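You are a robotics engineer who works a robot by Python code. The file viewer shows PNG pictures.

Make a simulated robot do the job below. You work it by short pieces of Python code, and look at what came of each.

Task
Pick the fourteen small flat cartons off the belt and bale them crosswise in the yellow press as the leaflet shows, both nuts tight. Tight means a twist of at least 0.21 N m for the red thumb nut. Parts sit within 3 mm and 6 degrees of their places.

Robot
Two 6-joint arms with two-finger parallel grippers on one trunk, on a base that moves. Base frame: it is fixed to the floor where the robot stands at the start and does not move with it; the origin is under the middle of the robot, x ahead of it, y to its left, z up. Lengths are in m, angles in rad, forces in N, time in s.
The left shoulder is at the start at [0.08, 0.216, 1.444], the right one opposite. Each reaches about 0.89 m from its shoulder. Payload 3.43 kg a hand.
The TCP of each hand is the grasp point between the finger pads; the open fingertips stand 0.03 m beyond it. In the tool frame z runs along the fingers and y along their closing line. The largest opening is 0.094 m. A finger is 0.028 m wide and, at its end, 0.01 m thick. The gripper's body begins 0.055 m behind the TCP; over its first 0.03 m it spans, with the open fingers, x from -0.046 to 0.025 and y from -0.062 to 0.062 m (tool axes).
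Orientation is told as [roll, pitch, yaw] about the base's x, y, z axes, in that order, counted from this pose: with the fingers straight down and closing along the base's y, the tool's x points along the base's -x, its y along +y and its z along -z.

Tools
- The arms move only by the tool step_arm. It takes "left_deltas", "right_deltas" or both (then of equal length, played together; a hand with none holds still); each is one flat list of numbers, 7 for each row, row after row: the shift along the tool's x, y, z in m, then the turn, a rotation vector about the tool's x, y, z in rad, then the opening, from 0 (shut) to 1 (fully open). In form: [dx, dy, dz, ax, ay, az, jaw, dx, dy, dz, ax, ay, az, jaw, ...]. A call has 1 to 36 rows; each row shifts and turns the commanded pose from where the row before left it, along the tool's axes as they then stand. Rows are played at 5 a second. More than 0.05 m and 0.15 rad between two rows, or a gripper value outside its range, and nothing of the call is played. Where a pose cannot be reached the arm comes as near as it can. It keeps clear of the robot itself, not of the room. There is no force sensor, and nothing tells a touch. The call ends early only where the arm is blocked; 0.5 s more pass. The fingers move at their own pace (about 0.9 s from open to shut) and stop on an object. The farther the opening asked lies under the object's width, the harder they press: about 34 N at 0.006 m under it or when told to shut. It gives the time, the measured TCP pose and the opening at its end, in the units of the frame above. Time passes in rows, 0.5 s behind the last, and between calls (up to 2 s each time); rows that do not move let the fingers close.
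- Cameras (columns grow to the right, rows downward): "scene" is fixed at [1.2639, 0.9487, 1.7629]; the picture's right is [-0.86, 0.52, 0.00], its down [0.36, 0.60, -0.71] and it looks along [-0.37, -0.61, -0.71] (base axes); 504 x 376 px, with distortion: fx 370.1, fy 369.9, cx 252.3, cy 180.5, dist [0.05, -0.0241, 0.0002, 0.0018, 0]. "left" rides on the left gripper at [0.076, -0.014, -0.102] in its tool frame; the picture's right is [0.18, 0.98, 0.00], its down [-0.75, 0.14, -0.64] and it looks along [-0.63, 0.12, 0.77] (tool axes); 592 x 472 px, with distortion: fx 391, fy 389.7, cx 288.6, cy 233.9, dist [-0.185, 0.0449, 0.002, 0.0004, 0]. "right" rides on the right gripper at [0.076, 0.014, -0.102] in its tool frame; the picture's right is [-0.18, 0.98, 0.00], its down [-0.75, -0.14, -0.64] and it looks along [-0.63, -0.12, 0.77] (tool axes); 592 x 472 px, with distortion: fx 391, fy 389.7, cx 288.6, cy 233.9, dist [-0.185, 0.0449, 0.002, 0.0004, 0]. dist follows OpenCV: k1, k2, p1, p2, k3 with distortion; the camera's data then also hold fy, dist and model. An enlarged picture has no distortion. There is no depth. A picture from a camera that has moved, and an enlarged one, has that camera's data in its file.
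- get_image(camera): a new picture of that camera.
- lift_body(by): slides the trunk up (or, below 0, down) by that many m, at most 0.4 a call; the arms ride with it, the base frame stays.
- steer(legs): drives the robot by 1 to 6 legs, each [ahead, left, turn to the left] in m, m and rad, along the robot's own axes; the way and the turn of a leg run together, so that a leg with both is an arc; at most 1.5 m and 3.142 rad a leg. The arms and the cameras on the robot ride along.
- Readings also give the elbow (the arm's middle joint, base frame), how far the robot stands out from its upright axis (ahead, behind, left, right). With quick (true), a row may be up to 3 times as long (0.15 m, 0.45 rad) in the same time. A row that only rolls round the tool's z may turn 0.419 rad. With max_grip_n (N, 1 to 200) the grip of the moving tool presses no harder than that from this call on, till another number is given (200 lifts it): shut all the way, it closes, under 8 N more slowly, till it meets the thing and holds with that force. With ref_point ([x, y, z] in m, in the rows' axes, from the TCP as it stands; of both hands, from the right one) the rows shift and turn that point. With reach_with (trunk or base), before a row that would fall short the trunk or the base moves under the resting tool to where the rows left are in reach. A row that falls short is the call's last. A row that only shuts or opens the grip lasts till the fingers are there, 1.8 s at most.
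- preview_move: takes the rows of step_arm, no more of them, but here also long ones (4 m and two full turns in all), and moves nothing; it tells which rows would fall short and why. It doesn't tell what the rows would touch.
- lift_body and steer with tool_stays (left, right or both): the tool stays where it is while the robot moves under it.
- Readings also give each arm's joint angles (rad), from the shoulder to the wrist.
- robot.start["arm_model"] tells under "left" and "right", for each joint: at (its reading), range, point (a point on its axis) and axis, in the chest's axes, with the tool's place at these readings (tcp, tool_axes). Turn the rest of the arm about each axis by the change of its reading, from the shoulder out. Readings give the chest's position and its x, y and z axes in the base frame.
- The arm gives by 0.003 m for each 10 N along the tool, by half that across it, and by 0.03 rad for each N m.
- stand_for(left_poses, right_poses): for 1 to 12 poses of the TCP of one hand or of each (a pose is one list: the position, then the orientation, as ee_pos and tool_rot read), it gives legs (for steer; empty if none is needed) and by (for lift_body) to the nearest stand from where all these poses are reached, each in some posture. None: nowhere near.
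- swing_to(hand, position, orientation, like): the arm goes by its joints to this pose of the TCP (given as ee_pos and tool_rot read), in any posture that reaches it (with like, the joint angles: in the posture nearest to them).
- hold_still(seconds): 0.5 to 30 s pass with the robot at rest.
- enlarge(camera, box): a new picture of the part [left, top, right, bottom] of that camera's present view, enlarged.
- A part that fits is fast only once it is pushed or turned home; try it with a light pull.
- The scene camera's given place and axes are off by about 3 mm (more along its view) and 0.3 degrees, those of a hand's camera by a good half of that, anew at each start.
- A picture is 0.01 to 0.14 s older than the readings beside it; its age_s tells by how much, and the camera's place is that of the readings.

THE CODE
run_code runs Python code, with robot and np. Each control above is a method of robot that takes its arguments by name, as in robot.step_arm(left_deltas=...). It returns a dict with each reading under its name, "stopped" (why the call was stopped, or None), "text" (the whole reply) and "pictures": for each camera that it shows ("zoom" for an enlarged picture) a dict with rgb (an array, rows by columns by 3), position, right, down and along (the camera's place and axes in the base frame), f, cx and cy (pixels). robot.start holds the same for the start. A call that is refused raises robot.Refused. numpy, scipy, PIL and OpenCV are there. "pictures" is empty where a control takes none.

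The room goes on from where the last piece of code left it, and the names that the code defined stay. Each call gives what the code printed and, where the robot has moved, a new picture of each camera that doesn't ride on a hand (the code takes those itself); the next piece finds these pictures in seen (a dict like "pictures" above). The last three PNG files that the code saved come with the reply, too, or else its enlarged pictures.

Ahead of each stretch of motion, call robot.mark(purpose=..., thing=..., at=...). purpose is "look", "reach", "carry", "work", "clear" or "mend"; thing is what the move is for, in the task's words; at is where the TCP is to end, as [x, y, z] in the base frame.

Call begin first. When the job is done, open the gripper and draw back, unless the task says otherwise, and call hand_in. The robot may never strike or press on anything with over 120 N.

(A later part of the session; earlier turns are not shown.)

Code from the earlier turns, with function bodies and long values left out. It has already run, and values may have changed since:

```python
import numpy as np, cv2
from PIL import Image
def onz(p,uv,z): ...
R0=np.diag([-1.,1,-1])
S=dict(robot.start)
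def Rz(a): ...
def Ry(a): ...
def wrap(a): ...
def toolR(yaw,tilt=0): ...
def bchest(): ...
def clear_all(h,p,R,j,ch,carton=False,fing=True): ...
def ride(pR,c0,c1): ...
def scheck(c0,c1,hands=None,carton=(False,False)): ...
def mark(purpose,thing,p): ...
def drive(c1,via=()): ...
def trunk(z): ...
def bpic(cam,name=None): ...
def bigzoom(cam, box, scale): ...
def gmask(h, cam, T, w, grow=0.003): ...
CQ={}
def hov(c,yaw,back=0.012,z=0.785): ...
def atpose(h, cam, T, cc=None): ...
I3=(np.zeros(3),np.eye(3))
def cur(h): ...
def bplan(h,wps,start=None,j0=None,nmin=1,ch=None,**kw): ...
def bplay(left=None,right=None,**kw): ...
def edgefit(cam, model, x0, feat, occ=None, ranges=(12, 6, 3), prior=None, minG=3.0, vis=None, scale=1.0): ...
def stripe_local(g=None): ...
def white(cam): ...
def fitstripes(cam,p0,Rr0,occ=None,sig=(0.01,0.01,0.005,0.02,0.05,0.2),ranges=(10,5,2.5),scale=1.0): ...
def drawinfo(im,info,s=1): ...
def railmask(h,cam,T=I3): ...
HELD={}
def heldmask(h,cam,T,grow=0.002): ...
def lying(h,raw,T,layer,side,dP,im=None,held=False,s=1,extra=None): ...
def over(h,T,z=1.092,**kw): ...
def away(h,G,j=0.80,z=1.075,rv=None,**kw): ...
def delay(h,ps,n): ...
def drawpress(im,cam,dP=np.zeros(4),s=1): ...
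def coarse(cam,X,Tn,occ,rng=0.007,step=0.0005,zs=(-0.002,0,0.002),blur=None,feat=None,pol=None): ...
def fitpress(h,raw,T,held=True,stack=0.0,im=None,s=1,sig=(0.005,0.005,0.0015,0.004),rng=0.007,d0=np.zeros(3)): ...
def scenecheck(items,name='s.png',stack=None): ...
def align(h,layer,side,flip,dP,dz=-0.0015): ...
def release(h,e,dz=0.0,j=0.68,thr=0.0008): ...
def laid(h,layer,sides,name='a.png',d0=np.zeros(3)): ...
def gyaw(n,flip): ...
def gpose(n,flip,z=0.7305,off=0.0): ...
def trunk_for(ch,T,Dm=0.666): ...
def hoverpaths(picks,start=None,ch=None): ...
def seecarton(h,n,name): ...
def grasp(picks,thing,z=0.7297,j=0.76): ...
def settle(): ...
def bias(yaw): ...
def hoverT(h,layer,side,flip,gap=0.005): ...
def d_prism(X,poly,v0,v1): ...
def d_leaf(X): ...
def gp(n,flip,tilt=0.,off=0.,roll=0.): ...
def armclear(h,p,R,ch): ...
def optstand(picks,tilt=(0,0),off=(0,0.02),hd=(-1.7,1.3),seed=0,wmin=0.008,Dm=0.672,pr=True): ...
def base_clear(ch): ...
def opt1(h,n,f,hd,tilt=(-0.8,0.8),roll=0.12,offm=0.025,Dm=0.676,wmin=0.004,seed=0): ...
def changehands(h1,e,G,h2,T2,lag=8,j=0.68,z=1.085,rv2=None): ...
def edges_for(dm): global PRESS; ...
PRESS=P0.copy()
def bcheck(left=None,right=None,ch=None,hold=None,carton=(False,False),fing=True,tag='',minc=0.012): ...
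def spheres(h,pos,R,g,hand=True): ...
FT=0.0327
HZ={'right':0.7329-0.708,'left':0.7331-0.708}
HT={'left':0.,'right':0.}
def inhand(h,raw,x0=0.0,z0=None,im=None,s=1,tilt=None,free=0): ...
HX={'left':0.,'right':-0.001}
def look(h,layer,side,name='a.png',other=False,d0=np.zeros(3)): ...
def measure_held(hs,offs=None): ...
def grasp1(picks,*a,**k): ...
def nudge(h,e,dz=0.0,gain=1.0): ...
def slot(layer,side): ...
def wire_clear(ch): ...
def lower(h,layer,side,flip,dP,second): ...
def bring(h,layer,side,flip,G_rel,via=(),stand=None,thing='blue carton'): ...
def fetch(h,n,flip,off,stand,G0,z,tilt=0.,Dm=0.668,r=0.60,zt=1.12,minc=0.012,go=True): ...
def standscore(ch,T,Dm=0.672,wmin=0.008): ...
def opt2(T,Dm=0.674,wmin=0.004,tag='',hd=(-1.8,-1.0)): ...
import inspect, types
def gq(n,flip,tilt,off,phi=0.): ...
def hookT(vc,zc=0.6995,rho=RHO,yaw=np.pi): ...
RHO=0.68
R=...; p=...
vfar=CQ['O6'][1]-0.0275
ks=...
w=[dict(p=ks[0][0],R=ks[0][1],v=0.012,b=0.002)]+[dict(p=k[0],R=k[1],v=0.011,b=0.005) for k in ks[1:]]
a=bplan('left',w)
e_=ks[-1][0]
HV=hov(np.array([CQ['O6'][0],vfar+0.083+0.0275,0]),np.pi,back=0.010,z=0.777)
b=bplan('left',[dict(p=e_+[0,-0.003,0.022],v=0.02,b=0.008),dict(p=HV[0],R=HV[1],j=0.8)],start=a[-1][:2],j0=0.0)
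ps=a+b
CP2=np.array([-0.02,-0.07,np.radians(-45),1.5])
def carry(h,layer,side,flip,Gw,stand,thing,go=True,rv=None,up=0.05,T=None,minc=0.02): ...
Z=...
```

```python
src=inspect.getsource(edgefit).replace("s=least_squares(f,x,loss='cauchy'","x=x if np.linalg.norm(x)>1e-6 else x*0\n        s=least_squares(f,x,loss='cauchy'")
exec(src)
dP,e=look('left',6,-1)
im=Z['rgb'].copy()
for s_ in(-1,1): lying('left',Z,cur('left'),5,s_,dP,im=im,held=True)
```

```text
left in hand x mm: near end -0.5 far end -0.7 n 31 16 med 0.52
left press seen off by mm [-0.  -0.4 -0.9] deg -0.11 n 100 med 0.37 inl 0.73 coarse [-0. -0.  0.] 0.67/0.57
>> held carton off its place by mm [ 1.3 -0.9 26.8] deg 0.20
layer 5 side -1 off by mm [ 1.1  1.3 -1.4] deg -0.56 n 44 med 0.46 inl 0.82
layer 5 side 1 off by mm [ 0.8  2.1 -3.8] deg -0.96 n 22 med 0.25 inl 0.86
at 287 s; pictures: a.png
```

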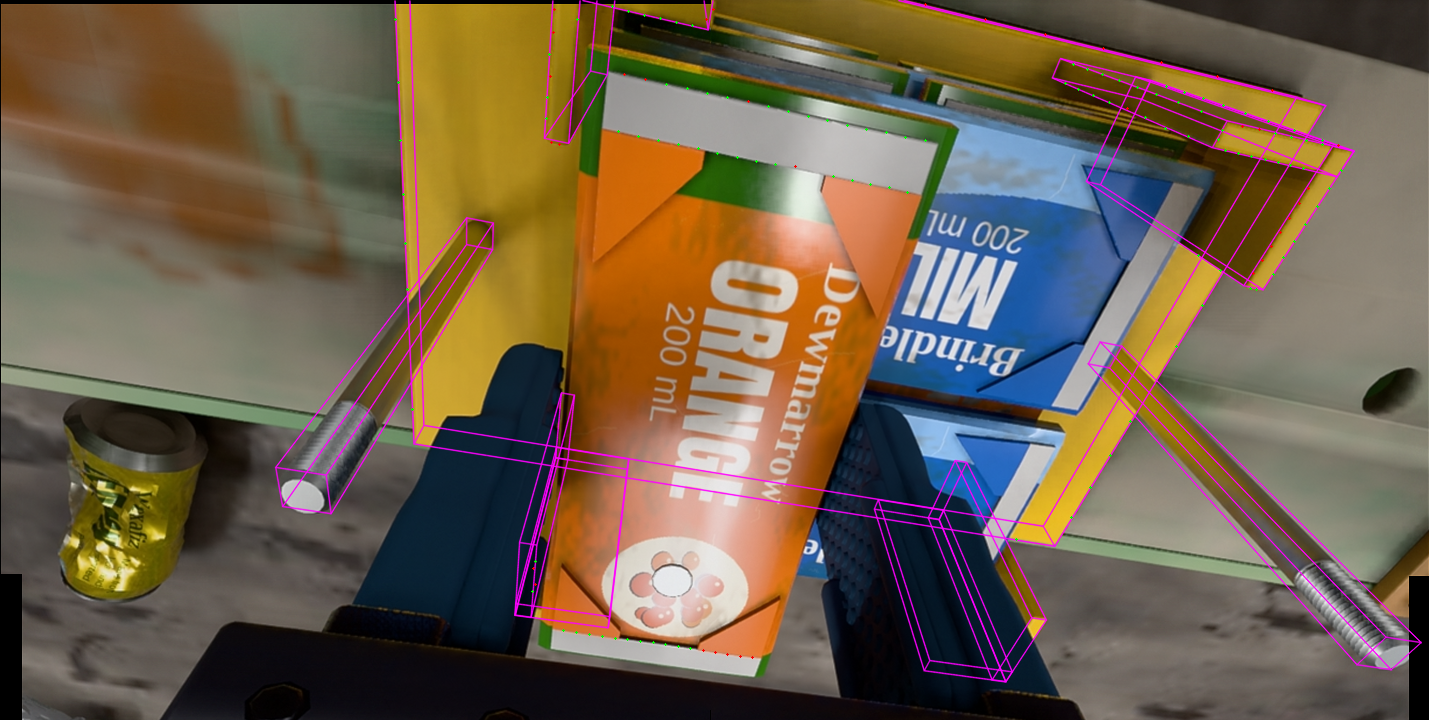

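```python
ps=lower('left',6,-1,0,dP,False); bplay(ps); dP,e=look('left',6,-1,d0=dP[:3]+[0,0,1e-4])
```

```text
left t 287.9 p [0.6744 0.0082 1.0021] yaw -0.2 w 0.0542 err mm [-1.1  1.6 -0.9] rot [ 0.001 -0.001 -0.001]
left in hand x mm: near end -0.5 far end -0.7 n 31 16 med 0.38
left press seen off by mm [ 0.4  1.  -0.6] deg -0.11 n 111 med 0.44 inl 0.74 coarse [0.5 1.5 0. ] 0.71/0.54
>> held carton off its place by mm [-1.3  0.2  0.9] deg 0.14
at 288 s; pictures: scene, a.png
```

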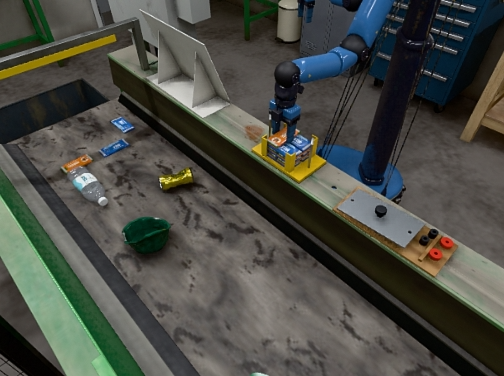

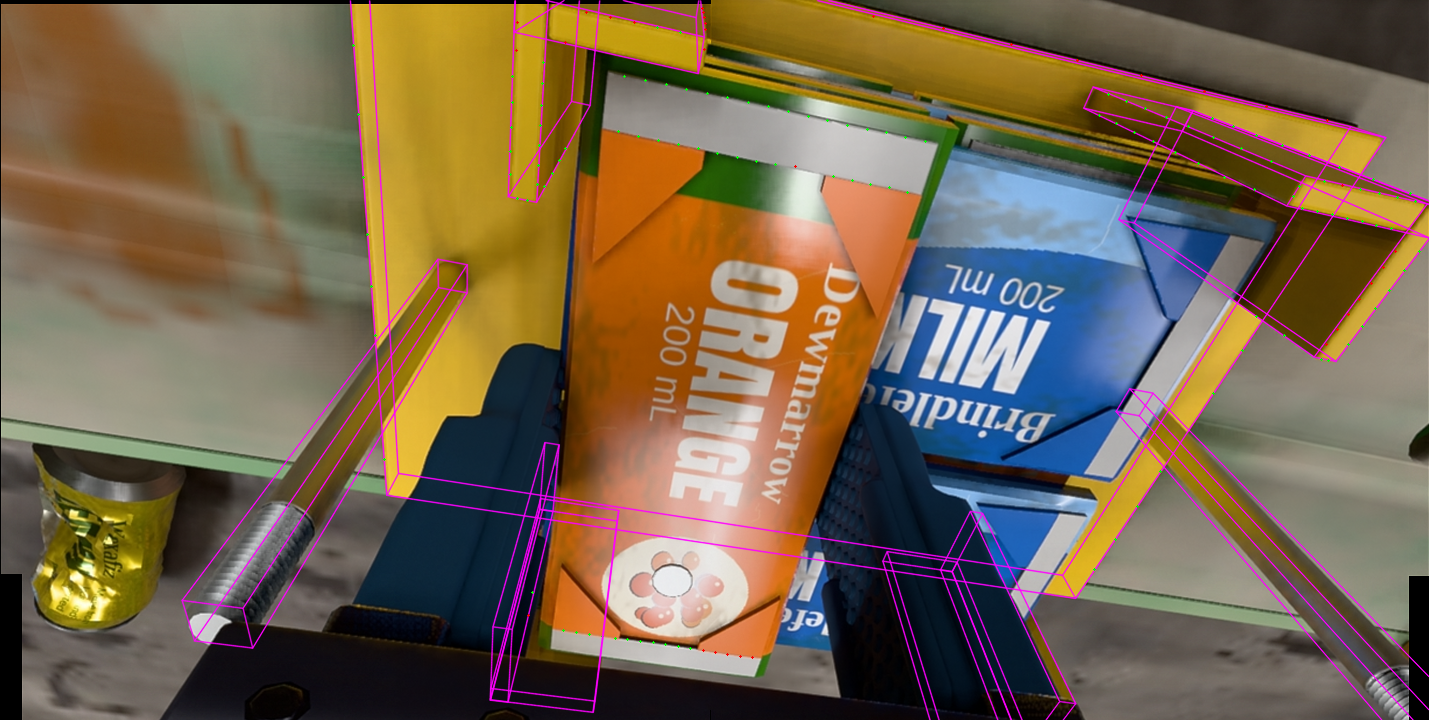

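```python
CQ['O5'][0]-=0.003
def trip(h,n,Tg,Hv,stand,pre,first,thing,go=True,minc=0.02,via=()):
    # first: rows already planned (release), then up out of the press, drive, trunk down, hover
    c0=bchest(); hands={k:cur(k) for k in('left','right')}; p,R,j=first[-1]; su=np.r_[stand[:3],c0[3]]; G=ride(pre,stand,c0)
    a=first+bplan(h,[dict(p=p+[0,0,0.018],v=0.012,b=0),dict(p=[p[0]+0.002,p[1],1.068],v=0.04,b=0.01),dict(p=[p[0]+0.03,p[1],1.11],b=0.02),dict(p=G[0],R=G[1],j=0.8)],start=(p,R),j0=j)
    ok=bcheck(**{h:a}); hands[h]=G; o=scheck(c0,su,hands); print('wire %.3f'%wire_clear(su))
    def rest(ch,o):
        c1=np.r_[ch[:3],stand[3]]; c1[3]=min(stand[3]+0.02,trunk_for(c1,{h:Tg},0.669)); o=scheck(ch,c1,o); m=min(clear_all(h,*ride(o[h],c1,np.r_[c1[:3],z]),0.8,np.r_[c1[:3],z])[0] for z in np.linspace(c1[3],ch[3],40))
        hp=bplan(h,[*via,dict(p=Hv[0],R=Hv[1],j=0.8)],start=o[h],ch=c1,j0=0.8); print('trunk',c1[3])
        return (m>minc)&bcheck(**{h:hp},ch=c1,hold=o,minc=minc)&bcheck(**{h:[(*Tg,0.76)]},ch=c1,hold=o,minc=minc),c1
    ok&=rest(su,o)[0]
    if not(ok and go): return False
    mark('clear',thing[0],a[len(first)+4][0]); bplay(**{h:a[:len(first)]}); mark('reach',thing[1],Tg[0]); bplay(**{h:a[len(first):]}); drive(su); settle()
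    ok,c1=rest(bchest(),{k:cur(k) for k in('left','right')})
    if not ok: return False
    if bchest()[3]-c1[3]>0.399: trunk(bchest()[3]-0.3)
    trunk(c1[3]); bplay(**{h:bplan(h,[*via,dict(p=Hv[0],R=Hv[1],j=0.8)])}); return True
Tg=gpose('O5',0,z=0.7335,off=0.0); opt2(Tg,Dm=0.670,tag='O5')
Hv=hov(Tg[0],gyaw('O5',0),back=0.0,z=0.775)
rl=release('left',e*0.85,dz=-0.0003)
trip('left','O5',Tg,Hv,np.array([0.458,-0.186,np.radians(-83),1.05]),(np.array([1.21,-0.61,0.835]),toolR(np.radians(-150))),rl,('orange carton','orange carton'),go=False)
```

```text
O5 stand [ 0.461 -0.184] hd -84 z 1.042 wire 0.003 clear 0.042 leaflet 0 D 0.671
 left rows 24 clear 0.006 rod1/43 D 0.653 q1 0.72..0.84 q2max 1.14 q6min -2.03 q7 -2.01..0.04 
 right rows 1 clear 0.578 ctrl/27 D 0.469 q1 0.96..0.96 q2max -0.01 q6min -1.84 q7 -1.40..-1.40 
 arm to arm 0.291 NOT OK
ride left clear 0.210 leaflet/10 ends [ 1.21  -0.61   1.283] yaw -150
ride right clear 0.375 leaflet/12 ends [-0.006 -0.525  0.979] yaw -58
ride leg [ 0.326  0.386 -0.678] base clear 0.123
wire 0.004
ride left clear -0.000 bottle/42 ends [ 1.21  -0.61   0.802] yaw -150
ride right clear 0.291 ledge/0 ends [-0.006 -0.525  0.497] yaw -58
ride leg [0. 0. 0.] base clear 0.123
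trunk 1.0166382794222968
 left rows 6 clear -0.014 bottle/42 D 0.665 q1 0.70..0.83 q2max 1.20 q6min -1.98 q7 -2.38..-2.03 
 right rows 1 clear 0.291 ledge/0 D 0.469 q1 0.96..0.96 q2max -0.01 q6min -1.84 q7 -1.40..-1.40 
 arm to arm 0.291 NOT OK
 left rows 1 clear 0.012 bottle/42 D 0.669 q1 0.70..0.70 q2max 1.16 q6min -1.79 q7 -2.38..-2.38 
 right rows 1 clear 0.291 ledge/0 D 0.469 q1 0.96..0.96 q2max -0.01 q6min -1.84 q7 -1.40..-1.40 
 arm to arm 0.291 NOT OK
at 288 s; pictures: none, as the robot has not moved
```

```python
def trip(h,Tg,Hv,stand,pre,first,thing,go=True,minc=0.02,via=(),zmin=1.068,out=(1,0),zc=1.045):
    # first: rows already planned (release), then up out of the press, drive, trunk down, hover
    c0=bchest(); hands={k:cur(k) for k in('left','right')}; p,R,j=first[-1]; su=np.r_[stand[:3],c0[3]]; G=ride(pre,stand,c0); o_=np.r_[out,0]
    a=first+bplan(h,[dict(p=p+[0,0,0.018],v=0.012,b=0),dict(p=np.r_[p[:2],zc]+0.002*o_,v=0.04,b=0.012),dict(p=np.r_[p[:2],zc+0.055]+0.06*o_,b=0.02),dict(p=G[0],R=G[1],j=0.8)],start=(p,R),j0=j)
    ok=bcheck(**{h:a}); hands[h]=G; o=scheck(c0,su,hands); print('wire %.3f'%wire_clear(su))
    def rest(ch,o):
        c1=np.r_[ch[:3],stand[3]]; c1[3]=min(stand[3]+0.02,trunk_for(c1,{h:Tg},0.669))
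        if ch[3]-0.399>c1[3]>ch[3]-0.41: c1[3]=ch[3]-0.399
        o=scheck(ch,c1,o); m=min(clear_all(h,*ride(o[h],c1,np.r_[c1[:3],z]),0.8,np.r_[c1[:3],z])[0] for z in np.linspace(c1[3],ch[3],40))
        hp=bplan(h,[*via,dict(p=Hv[0],R=Hv[1],j=0.8)],start=o[h],ch=c1,j0=0.8); print('trunk',c1[3])
        return (m>minc)&(c1[3]>zmin)&bcheck(**{h:hp},ch=c1,hold=o,minc=minc-0.005)&bcheck(**{h:[(*Tg,0.76)]},ch=c1,hold=o,minc=minc-0.005),c1
    ok&=rest(su,o)[0]
    if not(ok and go): return False
    mark('clear',thing[0],first[-1][0]); bplay(**{h:a[:len(first)]}); mark('reach',thing[1],Tg[0]); bplay(**{h:a[len(first):]}); drive(su); settle()
    ok,c1=rest(bchest(),{k:cur(k) for k in('left','right')})
    if not ok: return False
    if bchest()[3]-c1[3]>0.3995: trunk(bchest()[3]-0.3)
    trunk(c1[3]); bplay(**{h:bplan(h,[*via,dict(p=Hv[0],R=Hv[1],j=0.8)])}); return True
Tg=gpose('O5',1,z=0.7335,off=0.018); Hv=hov(Tg[0],gyaw('O5',1),back=0.004,z=0.778)
argsO5=('left',Tg,Hv,np.array([0.458,-0.190,np.radians(-83),1.09]),(np.array([1.20,-0.605,0.85]),toolR(np.radians(0))),rl,('orange carton','orange carton'))
viaO5=[dict(p=[1.155,-0.675,0.835],b=0.03)]
trip(*argsO5,go=False,via=viaO5)
```

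```text
left rows 14 clear 0.006 rod1/43 D 0.639 q1 0.72..0.84 q2max 1.05 q6min -2.05 q7 0.04..0.61 
 right rows 1 clear 0.578 ctrl/27 D 0.469 q1 0.96..0.96 q2max -0.01 q6min -1.84 q7 -1.40..-1.40 
 arm to arm 0.291 NOT OK
ride left clear 0.187 leaflet/11 ends [ 1.2   -0.605  1.258] yaw 0
ride right clear 0.374 leaflet/12 ends [-0.006 -0.529  0.979] yaw -58
ride leg [ 0.33   0.384 -0.678] base clear 0.119
wire 0.004
ride left clear 0.020 leaflet/4 ends [ 1.2   -0.605  0.862] yaw 0
ride right clear 0.300 ledge/6 ends [-0.006 -0.529  0.583] yaw -58
ride leg [0. 0. 0.] base clear 0.119
trunk 1.1019868548575664
 left rows 6 clear 0.010 bottle/45 D 0.657 q1 0.68..0.83 q2max 1.07 q6min -2.00 q7 0.62..0.78 
 right rows 1 clear 0.300 ledge/6 D 0.469 q1 0.96..0.96 q2max -0.01 q6min -1.84 q7 -1.40..-1.40 
 arm to arm 0.291 NOT OK
 left rows 1 clear 0.013 bottle/45 D 0.669 q1 0.69..0.69 q2max 1.03 q6min -1.66 q7 0.77..0.77 
 right rows 1 clear 0.300 ledge/6 D 0.469 q1 0.96..0.96 q2max -0.01 q6min -1.84 q7 -1.40..-1.40 
 arm to arm 0.291 NOT OK
at 288 s; pictures: none, as the robot has not moved
```

```python
src=inspect.getsource(trip).replace("dict(p=np.r_[p[:2],zc+0.055]+0.06*o_,b=0.02)","dict(p=np.r_[p[:2],zc+0.055]+0.085*o_,b=0.02)").replace("minc=minc-0.005","minc=minh").replace("zc=1.045)","zc=1.045,minh=0.015)").replace("j=0.8)]","j=jo)]").replace("minh=0.015)","minh=0.015,jo=0.8)")
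open('trip_src.py','w').write(src); exec(compile(src,'trip_src.py','exec'))
argsO5=('left',Tg,Hv,np.array([0.458,-0.188,np.radians(-83),1.09]),(np.array([1.212,-0.595,0.845]),toolR(np.radians(0))),rl,('orange carton','orange carton'))
viaO5=[dict(p=[1.155,-0.68,0.835],b=0.025)]
if trip(*argsO5,via=viaO5,minh=0.008,minc=0.015,jo=0.76): seecarton('left','O5','a.png'); bpic('left','b.png')
```

```text
left rows 15 clear 0.006 rod1/43 D 0.641 q1 0.72..0.86 q2max 1.07 q6min -2.01 q7 0.04..0.59 
 right rows 1 clear 0.578 ctrl/27 D 0.469 q1 0.96..0.96 q2max -0.01 q6min -1.84 q7 -1.40..-1.40 
 arm to arm 0.291 OK
ride left clear 0.195 leaflet/10 ends [ 1.212 -0.595  1.253] yaw 0
ride right clear 0.375 leaflet/12 ends [-0.006 -0.527  0.979] yaw -58
ride leg [ 0.328  0.385 -0.678] base clear 0.121
wire 0.004
ride left clear 0.023 leaflet/4 ends [ 1.212 -0.595  0.854] yaw 0
ride right clear 0.300 ledge/6 ends [-0.006 -0.527  0.58 ] yaw -58
ride leg [0. 0. 0.] base clear 0.121
trunk 1.0991
 left rows 6 clear 0.012 bottle/45 D 0.658 q1 0.68..0.85 q2max 1.08 q6min -1.98 q7 0.60..0.78 
 right rows 1 clear 0.300 ledge/6 D 0.469 q1 0.96..0.96 q2max -0.01 q6min -1.84 q7 -1.40..-1.40 
 arm to arm 0.291 OK
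 left rows 1 clear 0.013 bottle/45 D 0.670 q1 0.69..0.69 q2max 1.03 q6min -1.66 q7 0.78..0.78 
 right rows 1 clear 0.300 ledge/6 D 0.469 q1 0.96..0.96 q2max -0.01 q6min -1.84 q7 -1.40..-1.40 
 arm to arm 0.291 OK
left t 289.0 p [0.6749 0.0078 1.001 ] yaw -0.2 w 0.064 err mm [-0.4 -0.3 -0.8] rot [-0.001  0.    -0.   ]
left t 292.1 p [0.821  0.087  1.2536] yaw 38.6 w 0.0742 err mm [ 1.6 -0.9  0.5] rot [ 0.002  0.001 -0.004]
drove to [ 0.4568 -0.1802 -1.45    1.4984] aim [ 0.458 -0.188 -1.449  1.498] dt 3.6 stands out [0.551, 0.407, 0.753, 0.557]
ride left clear 0.028 leaflet/4 ends [ 1.213 -0.591  0.837] yaw -0
ride right clear 0.298 ledge/6 ends [-0.005 -0.52   0.562] yaw -58
ride leg [0. 0. 0.] base clear 0.127
trunk 1.0819985066652502
 left rows 6 clear 0.012 bottle/45 D 0.658 q1 0.68..0.84 q2max 1.09 q6min -1.98 q7 0.60..0.79 
 right rows 1 clear 0.298 ledge/6 D 0.470 q1 0.96..0.96 q2max -0.01 q6min -1.84 q7 -1.40..-1.40 
 arm to arm 0.291 OK
 left rows 1 clear 0.013 bottle/45 D 0.669 q1 0.68..0.68 q2max 1.06 q6min -1.69 q7 0.78..0.78 
 right rows 1 clear 0.298 ledge/6 D 0.470 q1 0.96..0.96 q2max -0.01 q6min -1.84 q7 -1.40..-1.40 
 arm to arm 0.291 OK
trunk [ 0.4589 -0.1817 -1.4497  1.1974] dt 4.2
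trunk [ 0.4574 -0.1812 -1.4497  1.083 ] dt 2.0
left t 304.1 p [ 1.1479 -0.691   0.777 ] yaw 0.8 w 0.0713 err mm [ 0.  -1.2 -1. ] rot [-0.001 -0.001  0.001]
left O5 [ 1.1706 -0.6891  0.71  ] moved mm [0.7 0.4] deg 0.4 n 88 med 0.22 inl 1.00 0.75/0.58
at 304 s; pictures: scene, a.png, b.png
```

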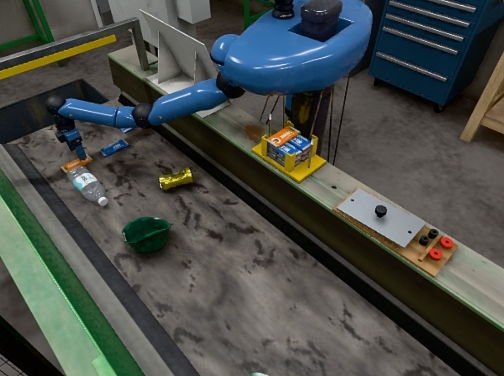

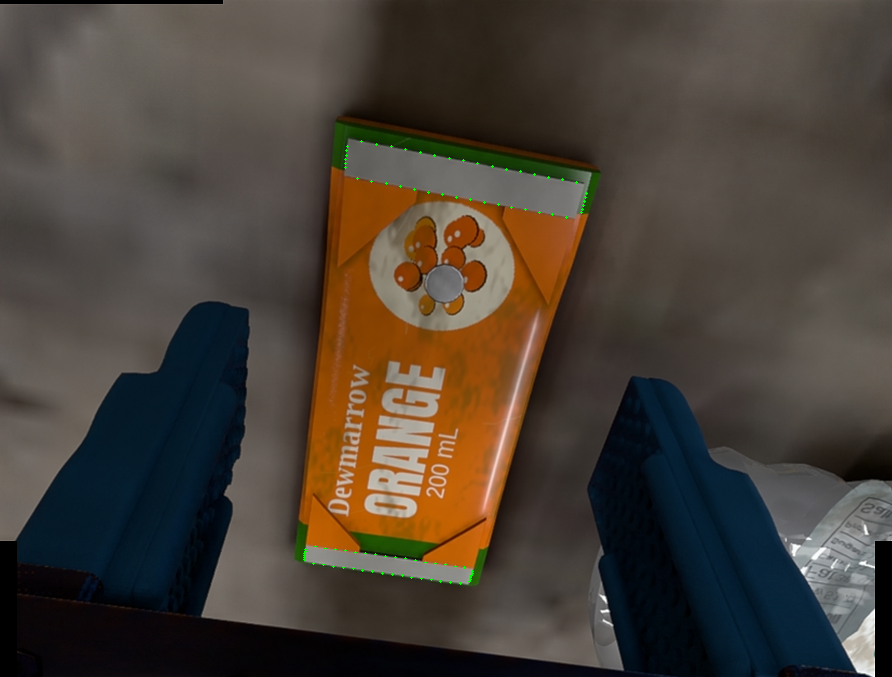

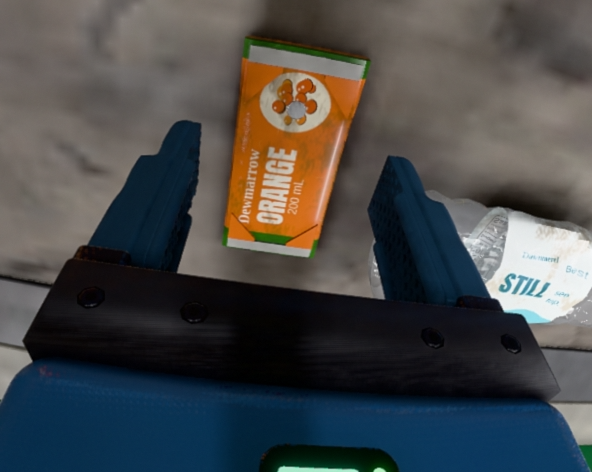

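```python
cam=atpose('left',bpic('left'),cur('left'))
for uv in [(428,192),(450,199),(480,204),(500,208),(560,222),(590,228),(372,250),(369,275),(374,295)]:
    print(uv,[onz(cam,uv,z)[:2].round(3) for z in (0.71,0.73,0.75)])
print(gpose('O5',1,z=0.7335,off=0.018)[0])
```

```text
(428, 192) [array([ 1.168, -0.612]), array([ 1.157, -0.623]), array([ 1.146, -0.634])]
(450, 199) [array([ 1.17 , -0.598]), array([ 1.158, -0.611]), array([ 1.147, -0.624])]
(480, 204) [array([ 1.169, -0.579]), array([ 1.158, -0.594]), array([ 1.146, -0.609])]
(500, 208) [array([ 1.169, -0.565]), array([ 1.157, -0.582]), array([ 1.146, -0.599])]
(560, 222) [array([ 1.169, -0.52 ]), array([ 1.158, -0.542]), array([ 1.146, -0.564])]
(590, 228) [array([ 1.169, -0.494]), array([ 1.157, -0.519]), array([ 1.146, -0.544])]
(372, 250) [array([ 1.214, -0.628]), array([ 1.197, -0.637]), array([ 1.181, -0.647])]
(369, 275) [array([ 1.235, -0.623]), array([ 1.215, -0.633]), array([ 1.196, -0.643])]
(374, 295) [array([ 1.252, -0.613]), array([ 1.231, -0.624]), array([ 1.21 , -0.635])]
[ 1.1526 -0.6895  0.7335]
at 304 s; pictures: none, as the robot has not moved
```

```python
CP3=np.array([0.0,-0.24,np.radians(-45),1.5])
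if grasp1({'left':('O5',1,0.021)},'orange carton',{'left':0.7338},j=0.68,minc=0.008):
    measure_held(['left'],{'left':0.021}); bpic('left','b.png')
    carry('left',6,1,1,(np.array([1.195,-0.605,0.85]),toolR(np.radians(55))),CP3,'orange carton',up=0.095,go=False)
```

```text
left rows 6 clear 0.017 bottle/45 D 0.669 q1 0.68..0.68 q2max 1.06 q6min -1.79 q7 0.79..0.79 
 right rows 1 clear 0.299 ledge/6 D 0.471 q1 0.96..0.96 q2max -0.01 q6min -1.83 q7 -1.40..-1.40 
 arm to arm 0.291 OK
left t 306.5 p [ 1.15   -0.6898  0.7333] yaw 1.3 w 0.0542 err mm [ 0.4 -0.3 -0.5] rot [0.002 0.001 0.002]
Traceback (most recent call last):
  File "code129", line 3, in <module>
    measure_held(['left'],{'left':0.021}); bpic('left','b.png')
    ~~~~~~~~~~~~^^^^^^^^^^^^^^^^^^^^^^^^^
  File "code83", line 23, in measure_held
    Z=bigzoom(h,[195,0,425,300] if h=='left' else [150,0,385,300],2); im=Z['rgb'].copy(); HELD[h]=inhand(h,Z,im=im,x0=-(offs or {}).get(h,0)); ims.append(im[:620])
                                                                                                  ~~~~~~^^^^^^^^^^^^^^^^^^^^^^^^^^^^^^^^^^^^^
  File "code83", line 9, in inhand
    x,info=edgefit(cam,model,[x0 if not out else out[0][0]],white(cam),occ,(14,6,3) if not out else (8,3),scale=max(1,sc/2),prior=lambda y:(y-x0)/0.02); out.append((x[0],info))
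           ~~~~~~~^^^^^^^^^^^^^^^^^^^^^^^^^^^^^^^^^^^^^^^^^^^^^^^^^^^^^^^^^^^^^^^^^^^^^^^^^^^^^^^^^^^^^^^^^^^^^^^^^^^^^^^^^^^^^^^^^^^^^^^^^^^^^^^^^^^^^
  File "code3", line 21, in proj
    uv=uv.reshape(-1,2)
       ^^^^^^^^^^
AttributeError: 'NoneType' object has no attribute 'reshape'
at 306 s; pictures: scene, 980_zoom.png, 981_zoom.png
```

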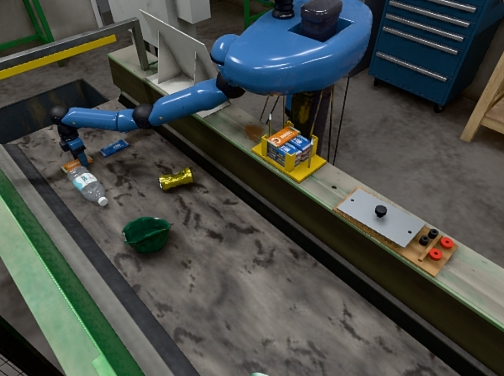

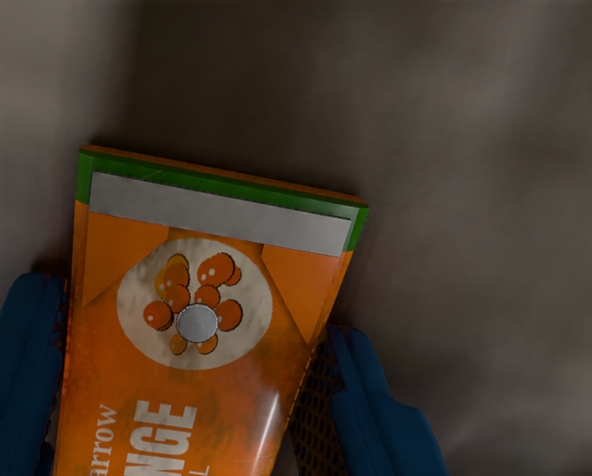

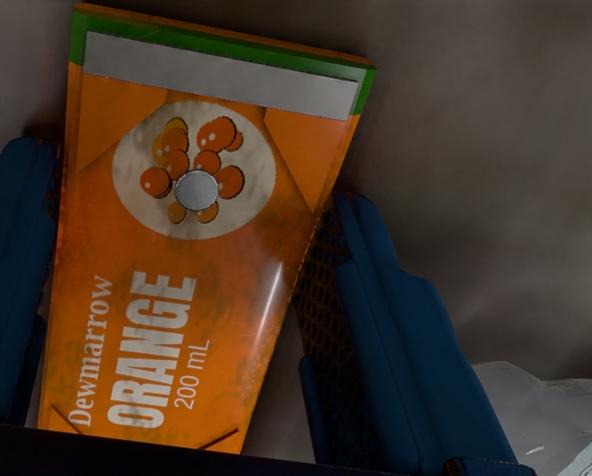

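```python
def inhand(h,raw,x0=0.0,z0=None,im=None,s=1,tilt=None,free=0):
    cam=atpose(h,raw,I3); occ=railmask(h,cam); sc=cam['f']/391; Ps,Ts,Is=stripe_local(); y0=0.0004 if h=='left' else 0.0; R=R0@Ry(HT[h]); z0=HZ[h]
    c0=np.array([0,y0,0])+R[:,2]*-z0; ex=-R[:,0]
    lg=np.abs(Ts[:,1])>0.5; near=lg&(Ps[:,0]<0); far=lg&(Ps[:,0]>0)&(Ps[:,0]<0.055); out=[]
    for k in(near,far):
        def model(x): return c0+ex*x[0]+Ps[k]@R.T,Ts[k]@R.T,Is[k]@R.T
        try: x,info=edgefit(cam,model,[x0 if not out else out[0][0]],white(cam),occ,(14,6,3) if not out else (8,3),scale=max(1,sc/2),prior=lambda y:(y-x0)/0.02)
        except AttributeError:
            if not out: raise
            continue
        out.append((x[0],info))
        if im is not None: drawinfo(im,info,s)
    print(h,'in hand x mm:',[(round(o[0]*1000,1),o[1]['n'],round(o[1]['med'],2)) for o in out])
    HX[h]=out[0][0]; return c0+ex*out[0][0],R
measure_held(['left'],{'left':0.021})
Gw=(np.array([1.19,-0.61,0.85]),toolR(np.radians(55)))
carry('left',6,1,1,Gw,CP3,'orange carton',up=0.10,go=False)
```

```text
left in hand x mm: [(np.float64(-21.8), 32, 0.37)]
 left rows 13 clear 0.030 bottle/49 D 0.667 q1 0.68..0.81 q2max 1.11 q6min -2.06 q7 0.79..1.60 
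 right rows 1 clear 0.299 ledge/6 D 0.471 q1 0.96..0.96 q2max -0.01 q6min -1.83 q7 -1.40..-1.40 
 arm to arm 0.291 NOT OK
ride left clear 0.023 leaflet/4 ends [ 1.19 -0.61  1.25] yaw 55
ride right clear 0.299 ledge/6 ends [-0.007 -0.52   0.963] yaw -58
ride leg [0. 0. 0.] base clear 0.127
ride left clear 0.140 leaflet/12 ends [ 0.841 -0.126  1.25 ] yaw 93
ride right clear 0.371 leaflet/12 ends [-0.157 -0.793  0.963] yaw -20
ride leg [-0.151 -0.445  0.664] base clear 0.127
 left rows 17 clear 0.031 rod2/50 D 0.645 q1 0.82..1.20 q2max 1.07 q6min -2.03 q7 1.63..2.73 
 right rows 1 clear 0.541 ctrl/20 D 0.470 q1 0.96..0.96 q2max -0.01 q6min -1.83 q7 -1.40..-1.40 
 arm to arm 0.291 NOT OK
at 306 s; pictures: h.png
```

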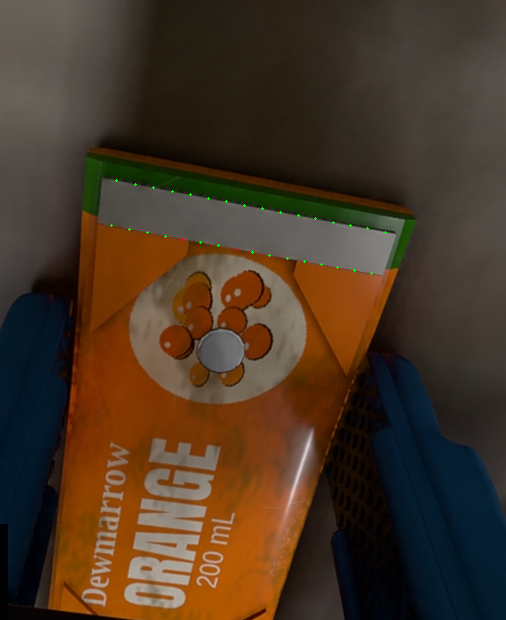

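```python
CP3=np.array([-0.035,-0.245,np.radians(-45),1.5]); Gw=(np.array([1.208,-0.602,0.843]),toolR(np.radians(55)))
if carry('left',6,1,1,Gw,CP3,'orange carton',up=0.095):
    dP,e=look('left',6,1,other=True)
```

```text
left rows 13 clear 0.025 bottle/49 D 0.667 q1 0.68..0.84 q2max 1.11 q6min -2.00 q7 0.79..1.57 
 right rows 1 clear 0.299 ledge/6 D 0.471 q1 0.96..0.96 q2max -0.01 q6min -1.83 q7 -1.40..-1.40 
 arm to arm 0.291 OK
ride left clear 0.026 leaflet/4 ends [ 1.208 -0.602  1.243] yaw 55
ride right clear 0.299 ledge/6 ends [-0.007 -0.52   0.963] yaw -58
ride leg [0. 0. 0.] base clear 0.127
ride left clear 0.147 leaflet/12 ends [ 0.815 -0.113  1.243] yaw 93
ride right clear 0.371 leaflet/12 ends [-0.192 -0.798  0.963] yaw -20
ride leg [-0.162 -0.479  0.664] base clear 0.127
 left rows 17 clear 0.031 rod2/50 D 0.644 q1 0.85..1.18 q2max 1.08 q6min -1.99 q7 1.60..2.75 
 right rows 1 clear 0.575 ctrl/19 D 0.470 q1 0.96..0.96 q2max -0.01 q6min -1.83 q7 -1.40..-1.40 
 arm to arm 0.291 OK
left t 309.6 p [ 1.2085 -0.6006  0.8439] yaw 54.6 w 0.0543 err mm [0.5 1.4 0.9] rot [ 0.001 -0.002 -0.006]
trunk [ 0.4587 -0.183  -1.4497  1.4842] dt 5.3
drove to [-0.0329 -0.2429 -0.7944  1.4821] aim [-0.035 -0.245 -0.785  1.483] dt 3.7 stands out [0.601, 0.41, 0.75, 0.555]
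 left rows 17 clear 0.031 rod2/50 D 0.643 q1 0.85..1.19 q2max 1.08 q6min -2.00 q7 1.59..2.74 
 right rows 1 clear 0.579 ctrl/19 D 0.468 q1 0.96..0.96 q2max -0.02 q6min -1.84 q7 -1.40..-1.40 
 arm to arm 0.291 OK
left t 323.0 p [0.6959 0.0691 1.0273] yaw 179.6 w 0.0543 err mm [-0.9  0.3 -0.8] rot [ 0.004 -0.    -0.002]
left in hand x mm: [(np.float64(-21.8), 32, 0.48)]
left press seen off by mm [-2.9 -0.6 -1.7] deg -0.17 n 129 med 0.42 inl 0.84 coarse [-3.  -0.5 -2. ] 0.70/0.52
layer 6 side -1 off by mm [1.7 5.3 5.1] deg 0.24 n 48 med 0.10 inl 1.00
>> held carton off its place by mm [ 0.9  1.1 26.3] deg -0.11
at 323 s; pictures: scene, a.png
```

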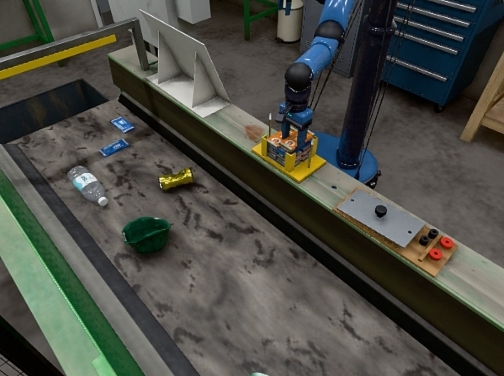

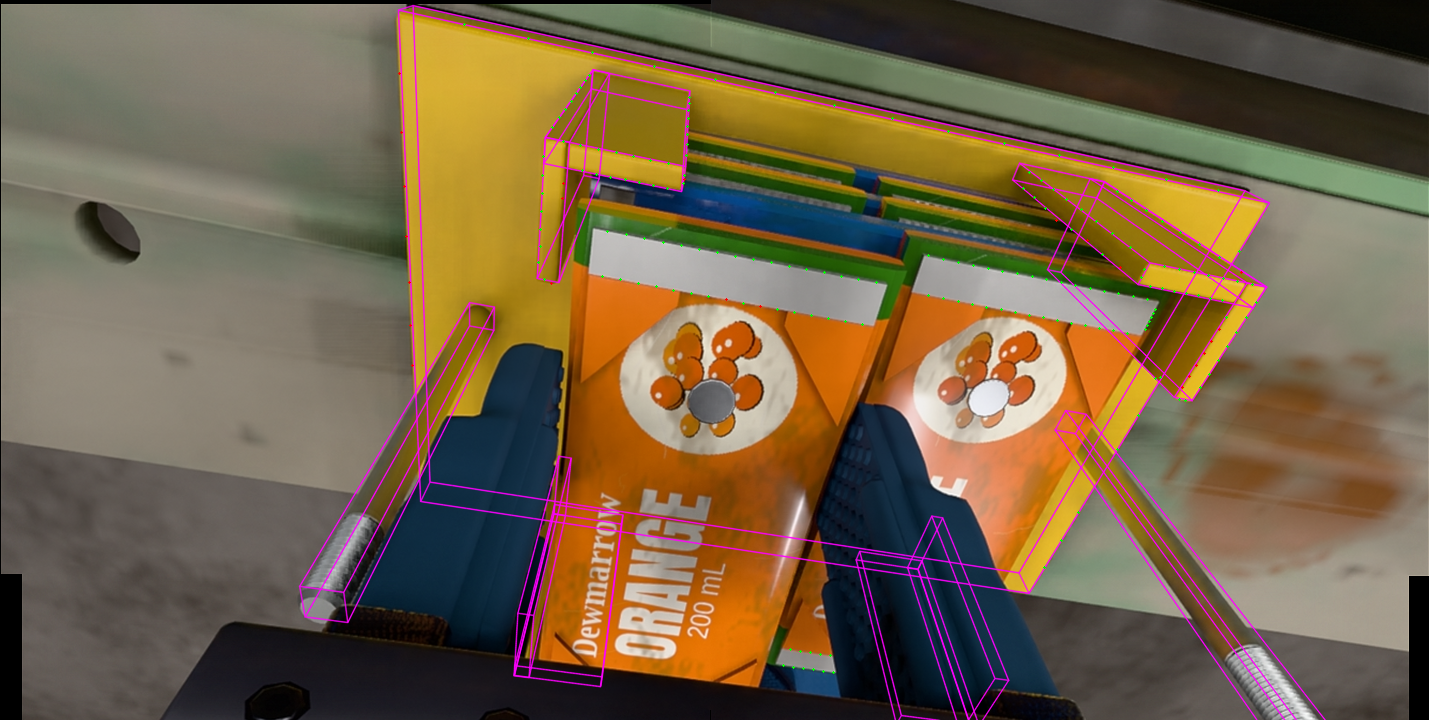

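```python
def flatfit(h,layer,side,dP,held=True,Z=None,im=None,dz=0.0003):
    Z=bigzoom(h,[0,0,592,300],2) if Z is None else Z; T=cur(h); cam=atpose(h,Z,T); occ=gmask(h,cam,T,S[h+'_gripper_width'],0.0)|railmask(h,cam)
    if held: occ|=heldmask(h,cam,T)
    top,yw=slot(layer,side); top=top+dP[:3]+[0,0,dz]
    p,R,info=fitstripes(cam,top,Rz(yw+dP[3]),occ,sig=(0.01,0.01,0.00003,0.0001,0.0001,0.1),scale=1,ranges=(14,7,3))
    if im is not None: drawinfo(im,info)
    d=Rz(-PRESS[3])@(p-top); print('flat: layer',layer,'side',side,'off by mm',(d*1000).round(1),'deg %.2f'%np.degrees(wrap(np.arctan2(R[1,0],R[0,0])-yw-dP[3])),'n',info['n'],'med %.2f inl %.2f'%(info['med'],info['inl'])); return d
Z=bigzoom('left',[0,0,592,300],2); im=Z['rgb'].copy(); flatfit('left',6,-1,dP,Z=Z,im=im); Image.fromarray(im).save('a.png')
scenecheck([(6,-1)])
```

```text
flat: layer 6 side -1 off by mm [-0.4  0.4  0. ] deg 0.21 n 49 med 0.44 inl 0.80
scene press seen off by mm [ 1.  -0.6  0. ] deg 0.04 n 217 med 0.23 inl 0.75 coarse [ 2. -0.  2.] 0.63/0.62
scene: layer 6 side -1 off by mm [0.3 0.6 0. ] deg 0.17 n 67 med 0.21 inl 0.94
at 323 s; pictures: a.png, s.png
```

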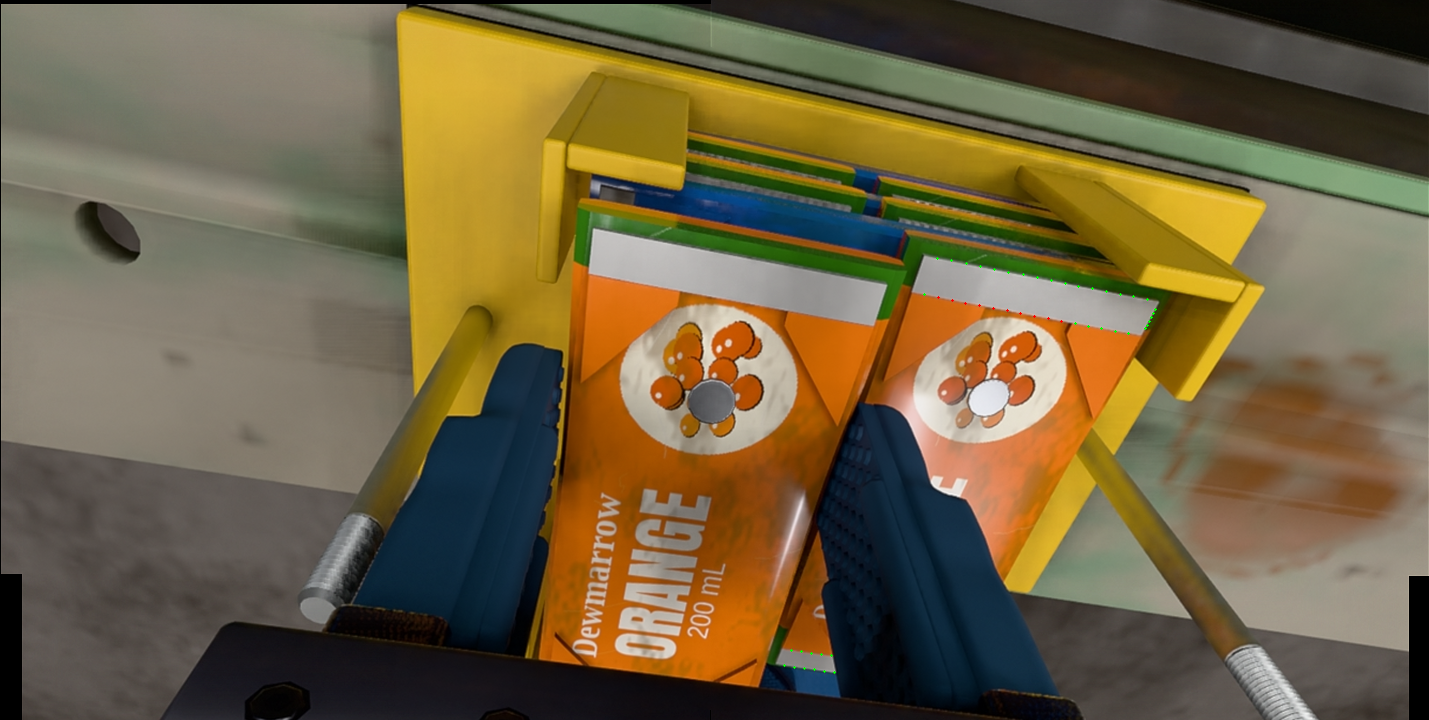

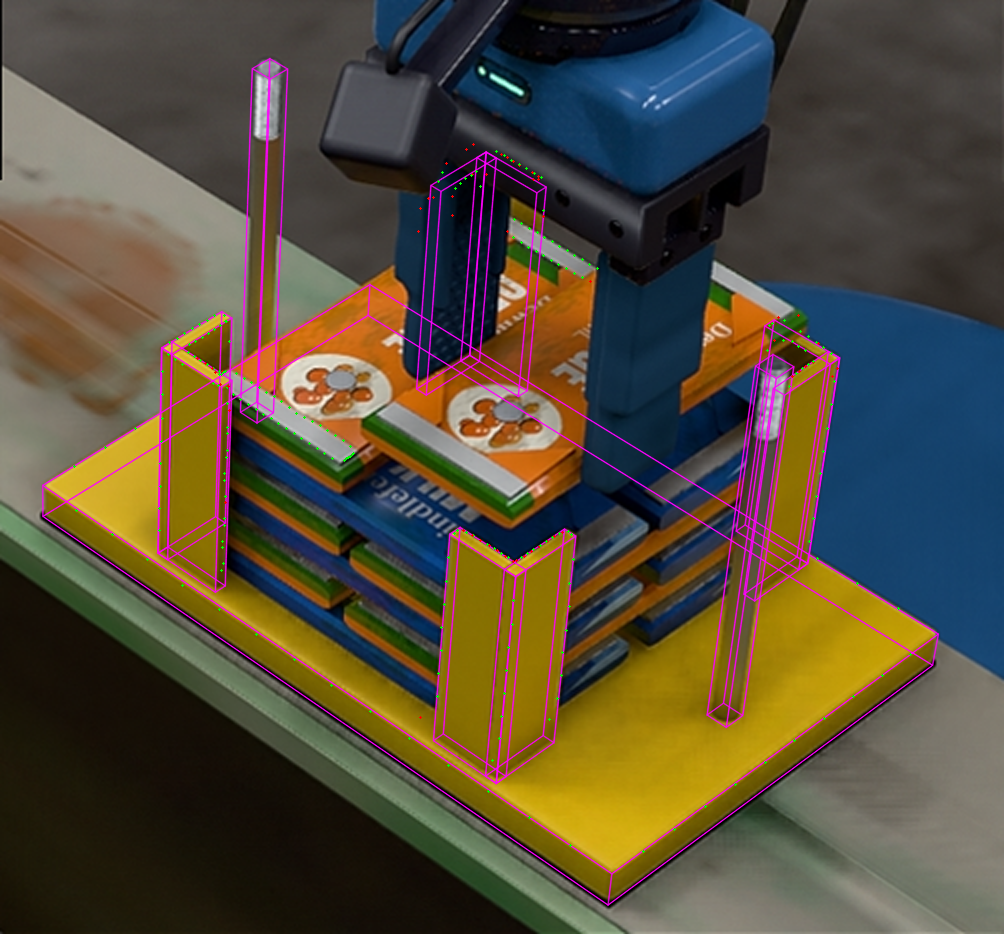

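```python
ps=lower('left',6,1,1,dP,True); bplay(ps); dP,e=look('left',6,1,d0=dP[:3])
```

```text
left t 324.2 p [0.6956 0.0679 1.0118] yaw 179.6 w 0.0543 err mm [ 0.4 -0.4  1. ] rot [-0.001  0.     0.001]
left in hand x mm: [(np.float64(-21.8), 32, 0.49)]
left press seen off by mm [-3.1 -0.9 -0.7] deg -0.11 n 129 med 0.48 inl 0.77 coarse [-0. -0.  2.] 0.70/0.58
>> held carton off its place by mm [0.8 0.  9.8] deg -0.08
at 324 s; pictures: scene, a.png
```

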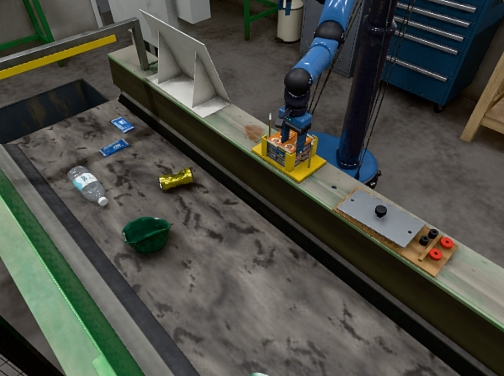

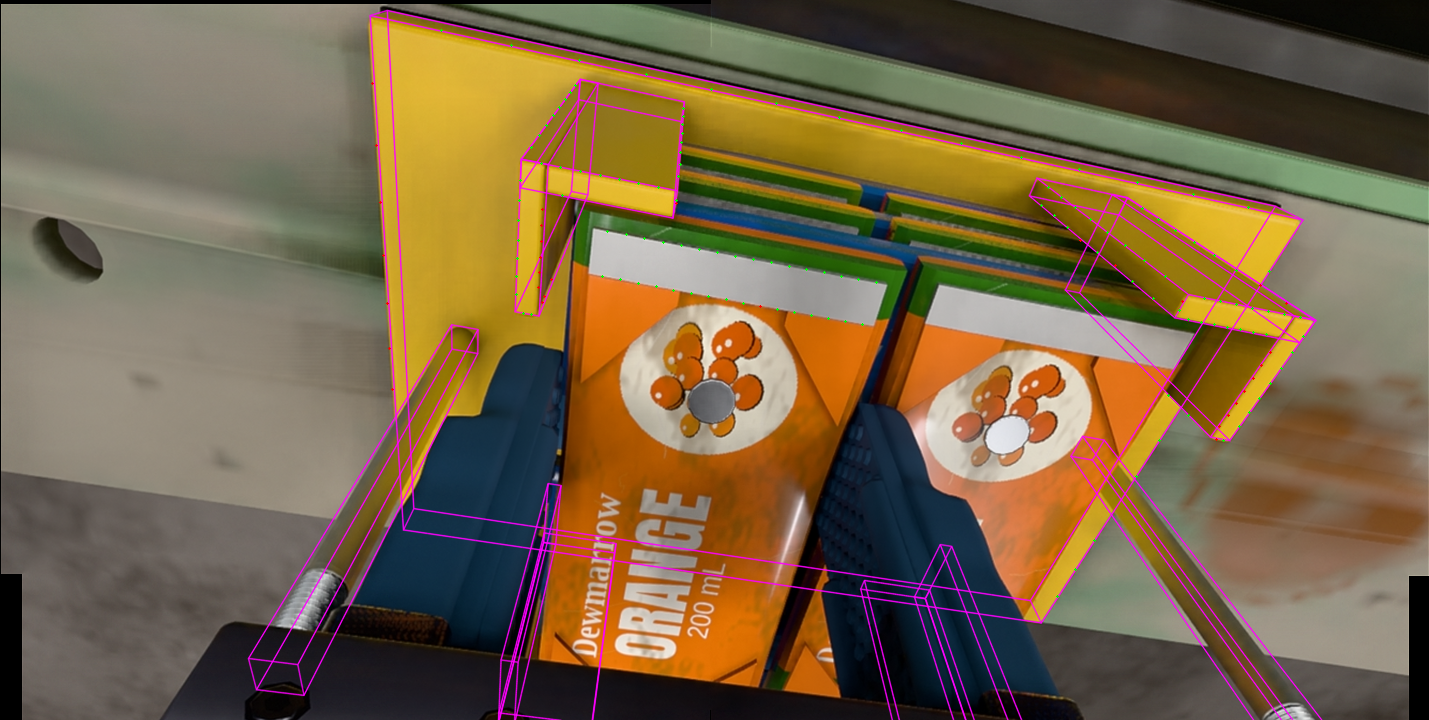

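```python
def tcp_for(h,top,yaw):
    p,Rc=HELD[h]; R=toolR(yaw,HT[h]); return top-R@p,R
def gtilt(n,flip,tilt,off,zc=0.6992):
    # lowest finger corner at height zc, the middle of the pad's bite 'off' behind the carton's middle
    y=gyaw(n,flip); R=toolR(y,tilt); f_=np.array([np.cos(y),np.sin(y)])
    corner=np.r_[CQ[n][:2]-(off+0.004)*f_,zc]; return corner-FT*R[:,2]-0.014*R[:,0],R
CQ['B8'][0]-=0.003; CQ['B7'][0]-=0.003
for tl in(0.45,0.55): Tg=gtilt('B8',1,tl,0.015); print(Tg[0]); opt2(Tg,Dm=0.670,tag='B8 %.2f'%tl)
```

```text
[ 0.8901 -0.7818  0.7347]
B8 0.45 stand [ 0.464 -0.061] hd -84 z 1.200 wire -0.001 clear 0.021 leaflet 12 D 0.672
[ 0.8901 -0.7783  0.7344]
B8 0.55 stand [ 0.462 -0.052] hd -84 z 1.212 wire 0.001 clear 0.029 leaflet 12 D 0.671
at 324 s; pictures: none, as the robot has not moved
```

```python
src=open('trip_src.py').read().replace("dict(p=G[0],R=G[1],j=jo)],start=(p,R)","*[dict(p=(np.r_[p[:2],zc+0.055]+0.085*o_)*(1-t)+G[0]*t,R=Rm,w=0.14,b=0.03) for t,Rm in mid],dict(p=G[0],R=G[1],j=jo,w=0.14)],start=(p,R)").replace("jo=0.8)","jo=0.8,mid=())")
open('trip_src2.py','w').write(src); exec(compile(src,'trip_src2.py','exec'))
TL=0.55; Tg=gtilt('B8',1,TL,0.015); Hv=(Tg[0]+[0,0.004,0.042],Tg[1])
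rl=release('left',e*0.7,dz=-0.0012,thr=0.0004)
argsB8=('left',Tg,Hv,np.array([0.460,-0.056,np.radians(-83.5),1.21]),(np.array([1.0,-0.71,0.80]),toolR(np.radians(-60),0.45)),rl,('orange carton','blue carton'))
kw=dict(mid=[(0.5,toolR(np.radians(80),0.15))],out=(1.0,0.1),zc=1.058,minc=0.02,minh=0.02,jo=0.78)
trip(*argsB8,go=False,**kw)
```

```text
left rows 35 clear -0.018 leaflet/28 D 0.662 q1 0.37..1.19 q2max 0.98 q6min -1.82 q7 0.04..2.77 
 right rows 1 clear 0.579 ctrl/19 D 0.468 q1 0.96..0.96 q2max -0.02 q6min -1.84 q7 -1.40..-1.40 
 arm to arm 0.291 NOT OK
ride left clear -0.018 leaflet/28 ends [ 1.    -0.71   1.072] yaw -60
ride right clear 0.371 ledge/12 ends [-0.006 -0.39   0.962] yaw -58
ride leg [ 0.044  0.537 -0.663] base clear 0.256
wire 0.003
ride left clear 0.031 ledge/12 ends [ 1.    -0.71   0.801] yaw -60
ride right clear 0.306 ledge/10 ends [-0.006 -0.39   0.691] yaw -58
ride leg [0. 0. 0.] base clear 0.256
trunk 1.210931277044471
 left rows 6 clear 0.018 ledge/12 D 0.648 q1 0.24..0.36 q2max 0.75 q6min -1.29 q7 -0.39..0.02 
 right rows 1 clear 0.306 ledge/10 D 0.469 q1 0.96..0.96 q2max -0.02 q6min -1.84 q7 -1.40..-1.40 
 arm to arm 0.291 NOT OK
 left rows 1 clear 0.027 leaflet/12 D 0.669 q1 0.24..0.24 q2max 0.80 q6min -0.93 q7 -0.43..-0.43 
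 right rows 1 clear 0.306 ledge/10 D 0.469 q1 0.96..0.96 q2max -0.02 q6min -1.84 q7 -1.40..-1.40 
 arm to arm 0.291 OK
at 324 s; pictures: none, as the robot has not moved
```

```python
argsB8=('left',Tg,Hv,np.array([0.460,-0.056,np.radians(-83.5),1.21]),(np.array([1.17,-0.47,0.845]),toolR(np.radians(10),0.1)),rl,('orange carton','blue carton'))
kw=dict(mid=[(0.5,toolR(np.radians(110),0.05))],out=(1.0,0.1),zc=1.058,minc=0.02,minh=0.02,jo=0.78,via=[dict(p=[1.045,-0.675,0.825],R=toolR(np.radians(-45),0.38),w=0.14,b=0.08)])
Hv=(Tg[0]+[0,0.0,0.042],Tg[1]); argsB8=argsB8[:2]+(Hv,)+argsB8[3:]
trip(*argsB8,go=False,**kw)
```

```text
left rows 26 clear 0.011 rod2/42 D 0.662 q1 0.80..1.19 q2max 0.98 q6min -1.85 q7 0.81..2.77 
 right rows 1 clear 0.579 ctrl/19 D 0.468 q1 0.96..0.96 q2max -0.02 q6min -1.84 q7 -1.40..-1.40 
 arm to arm 0.291 OK
ride left clear 0.114 leaflet/12 ends [ 1.17  -0.47   1.117] yaw 10
ride right clear 0.371 ledge/12 ends [-0.006 -0.39   0.962] yaw -58
ride leg [ 0.044  0.537 -0.663] base clear 0.256
wire 0.003
ride left clear 0.044 bottle/42 ends [ 1.17  -0.47   0.846] yaw 10
ride right clear 0.306 ledge/10 ends [-0.006 -0.39   0.691] yaw -58
ride leg [0. 0. 0.] base clear 0.256
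trunk 1.210931277044471
 left rows 16 clear 0.020 ledge/12 D 0.651 q1 0.24..0.78 q2max 0.77 q6min -1.84 q7 -0.39..0.79 
 right rows 1 clear 0.306 ledge/10 D 0.469 q1 0.96..0.96 q2max -0.02 q6min -1.84 q7 -1.40..-1.40 
 arm to arm 0.291 NOT OK
 left rows 1 clear 0.027 leaflet/12 D 0.669 q1 0.24..0.24 q2max 0.80 q6min -0.93 q7 -0.43..-0.43 
 right rows 1 clear 0.306 ledge/10 D 0.469 q1 0.96..0.96 q2max -0.02 q6min -1.84 q7 -1.40..-1.40 
 arm to arm 0.291 OK
at 324 s; pictures: none, as the robot has not moved
```

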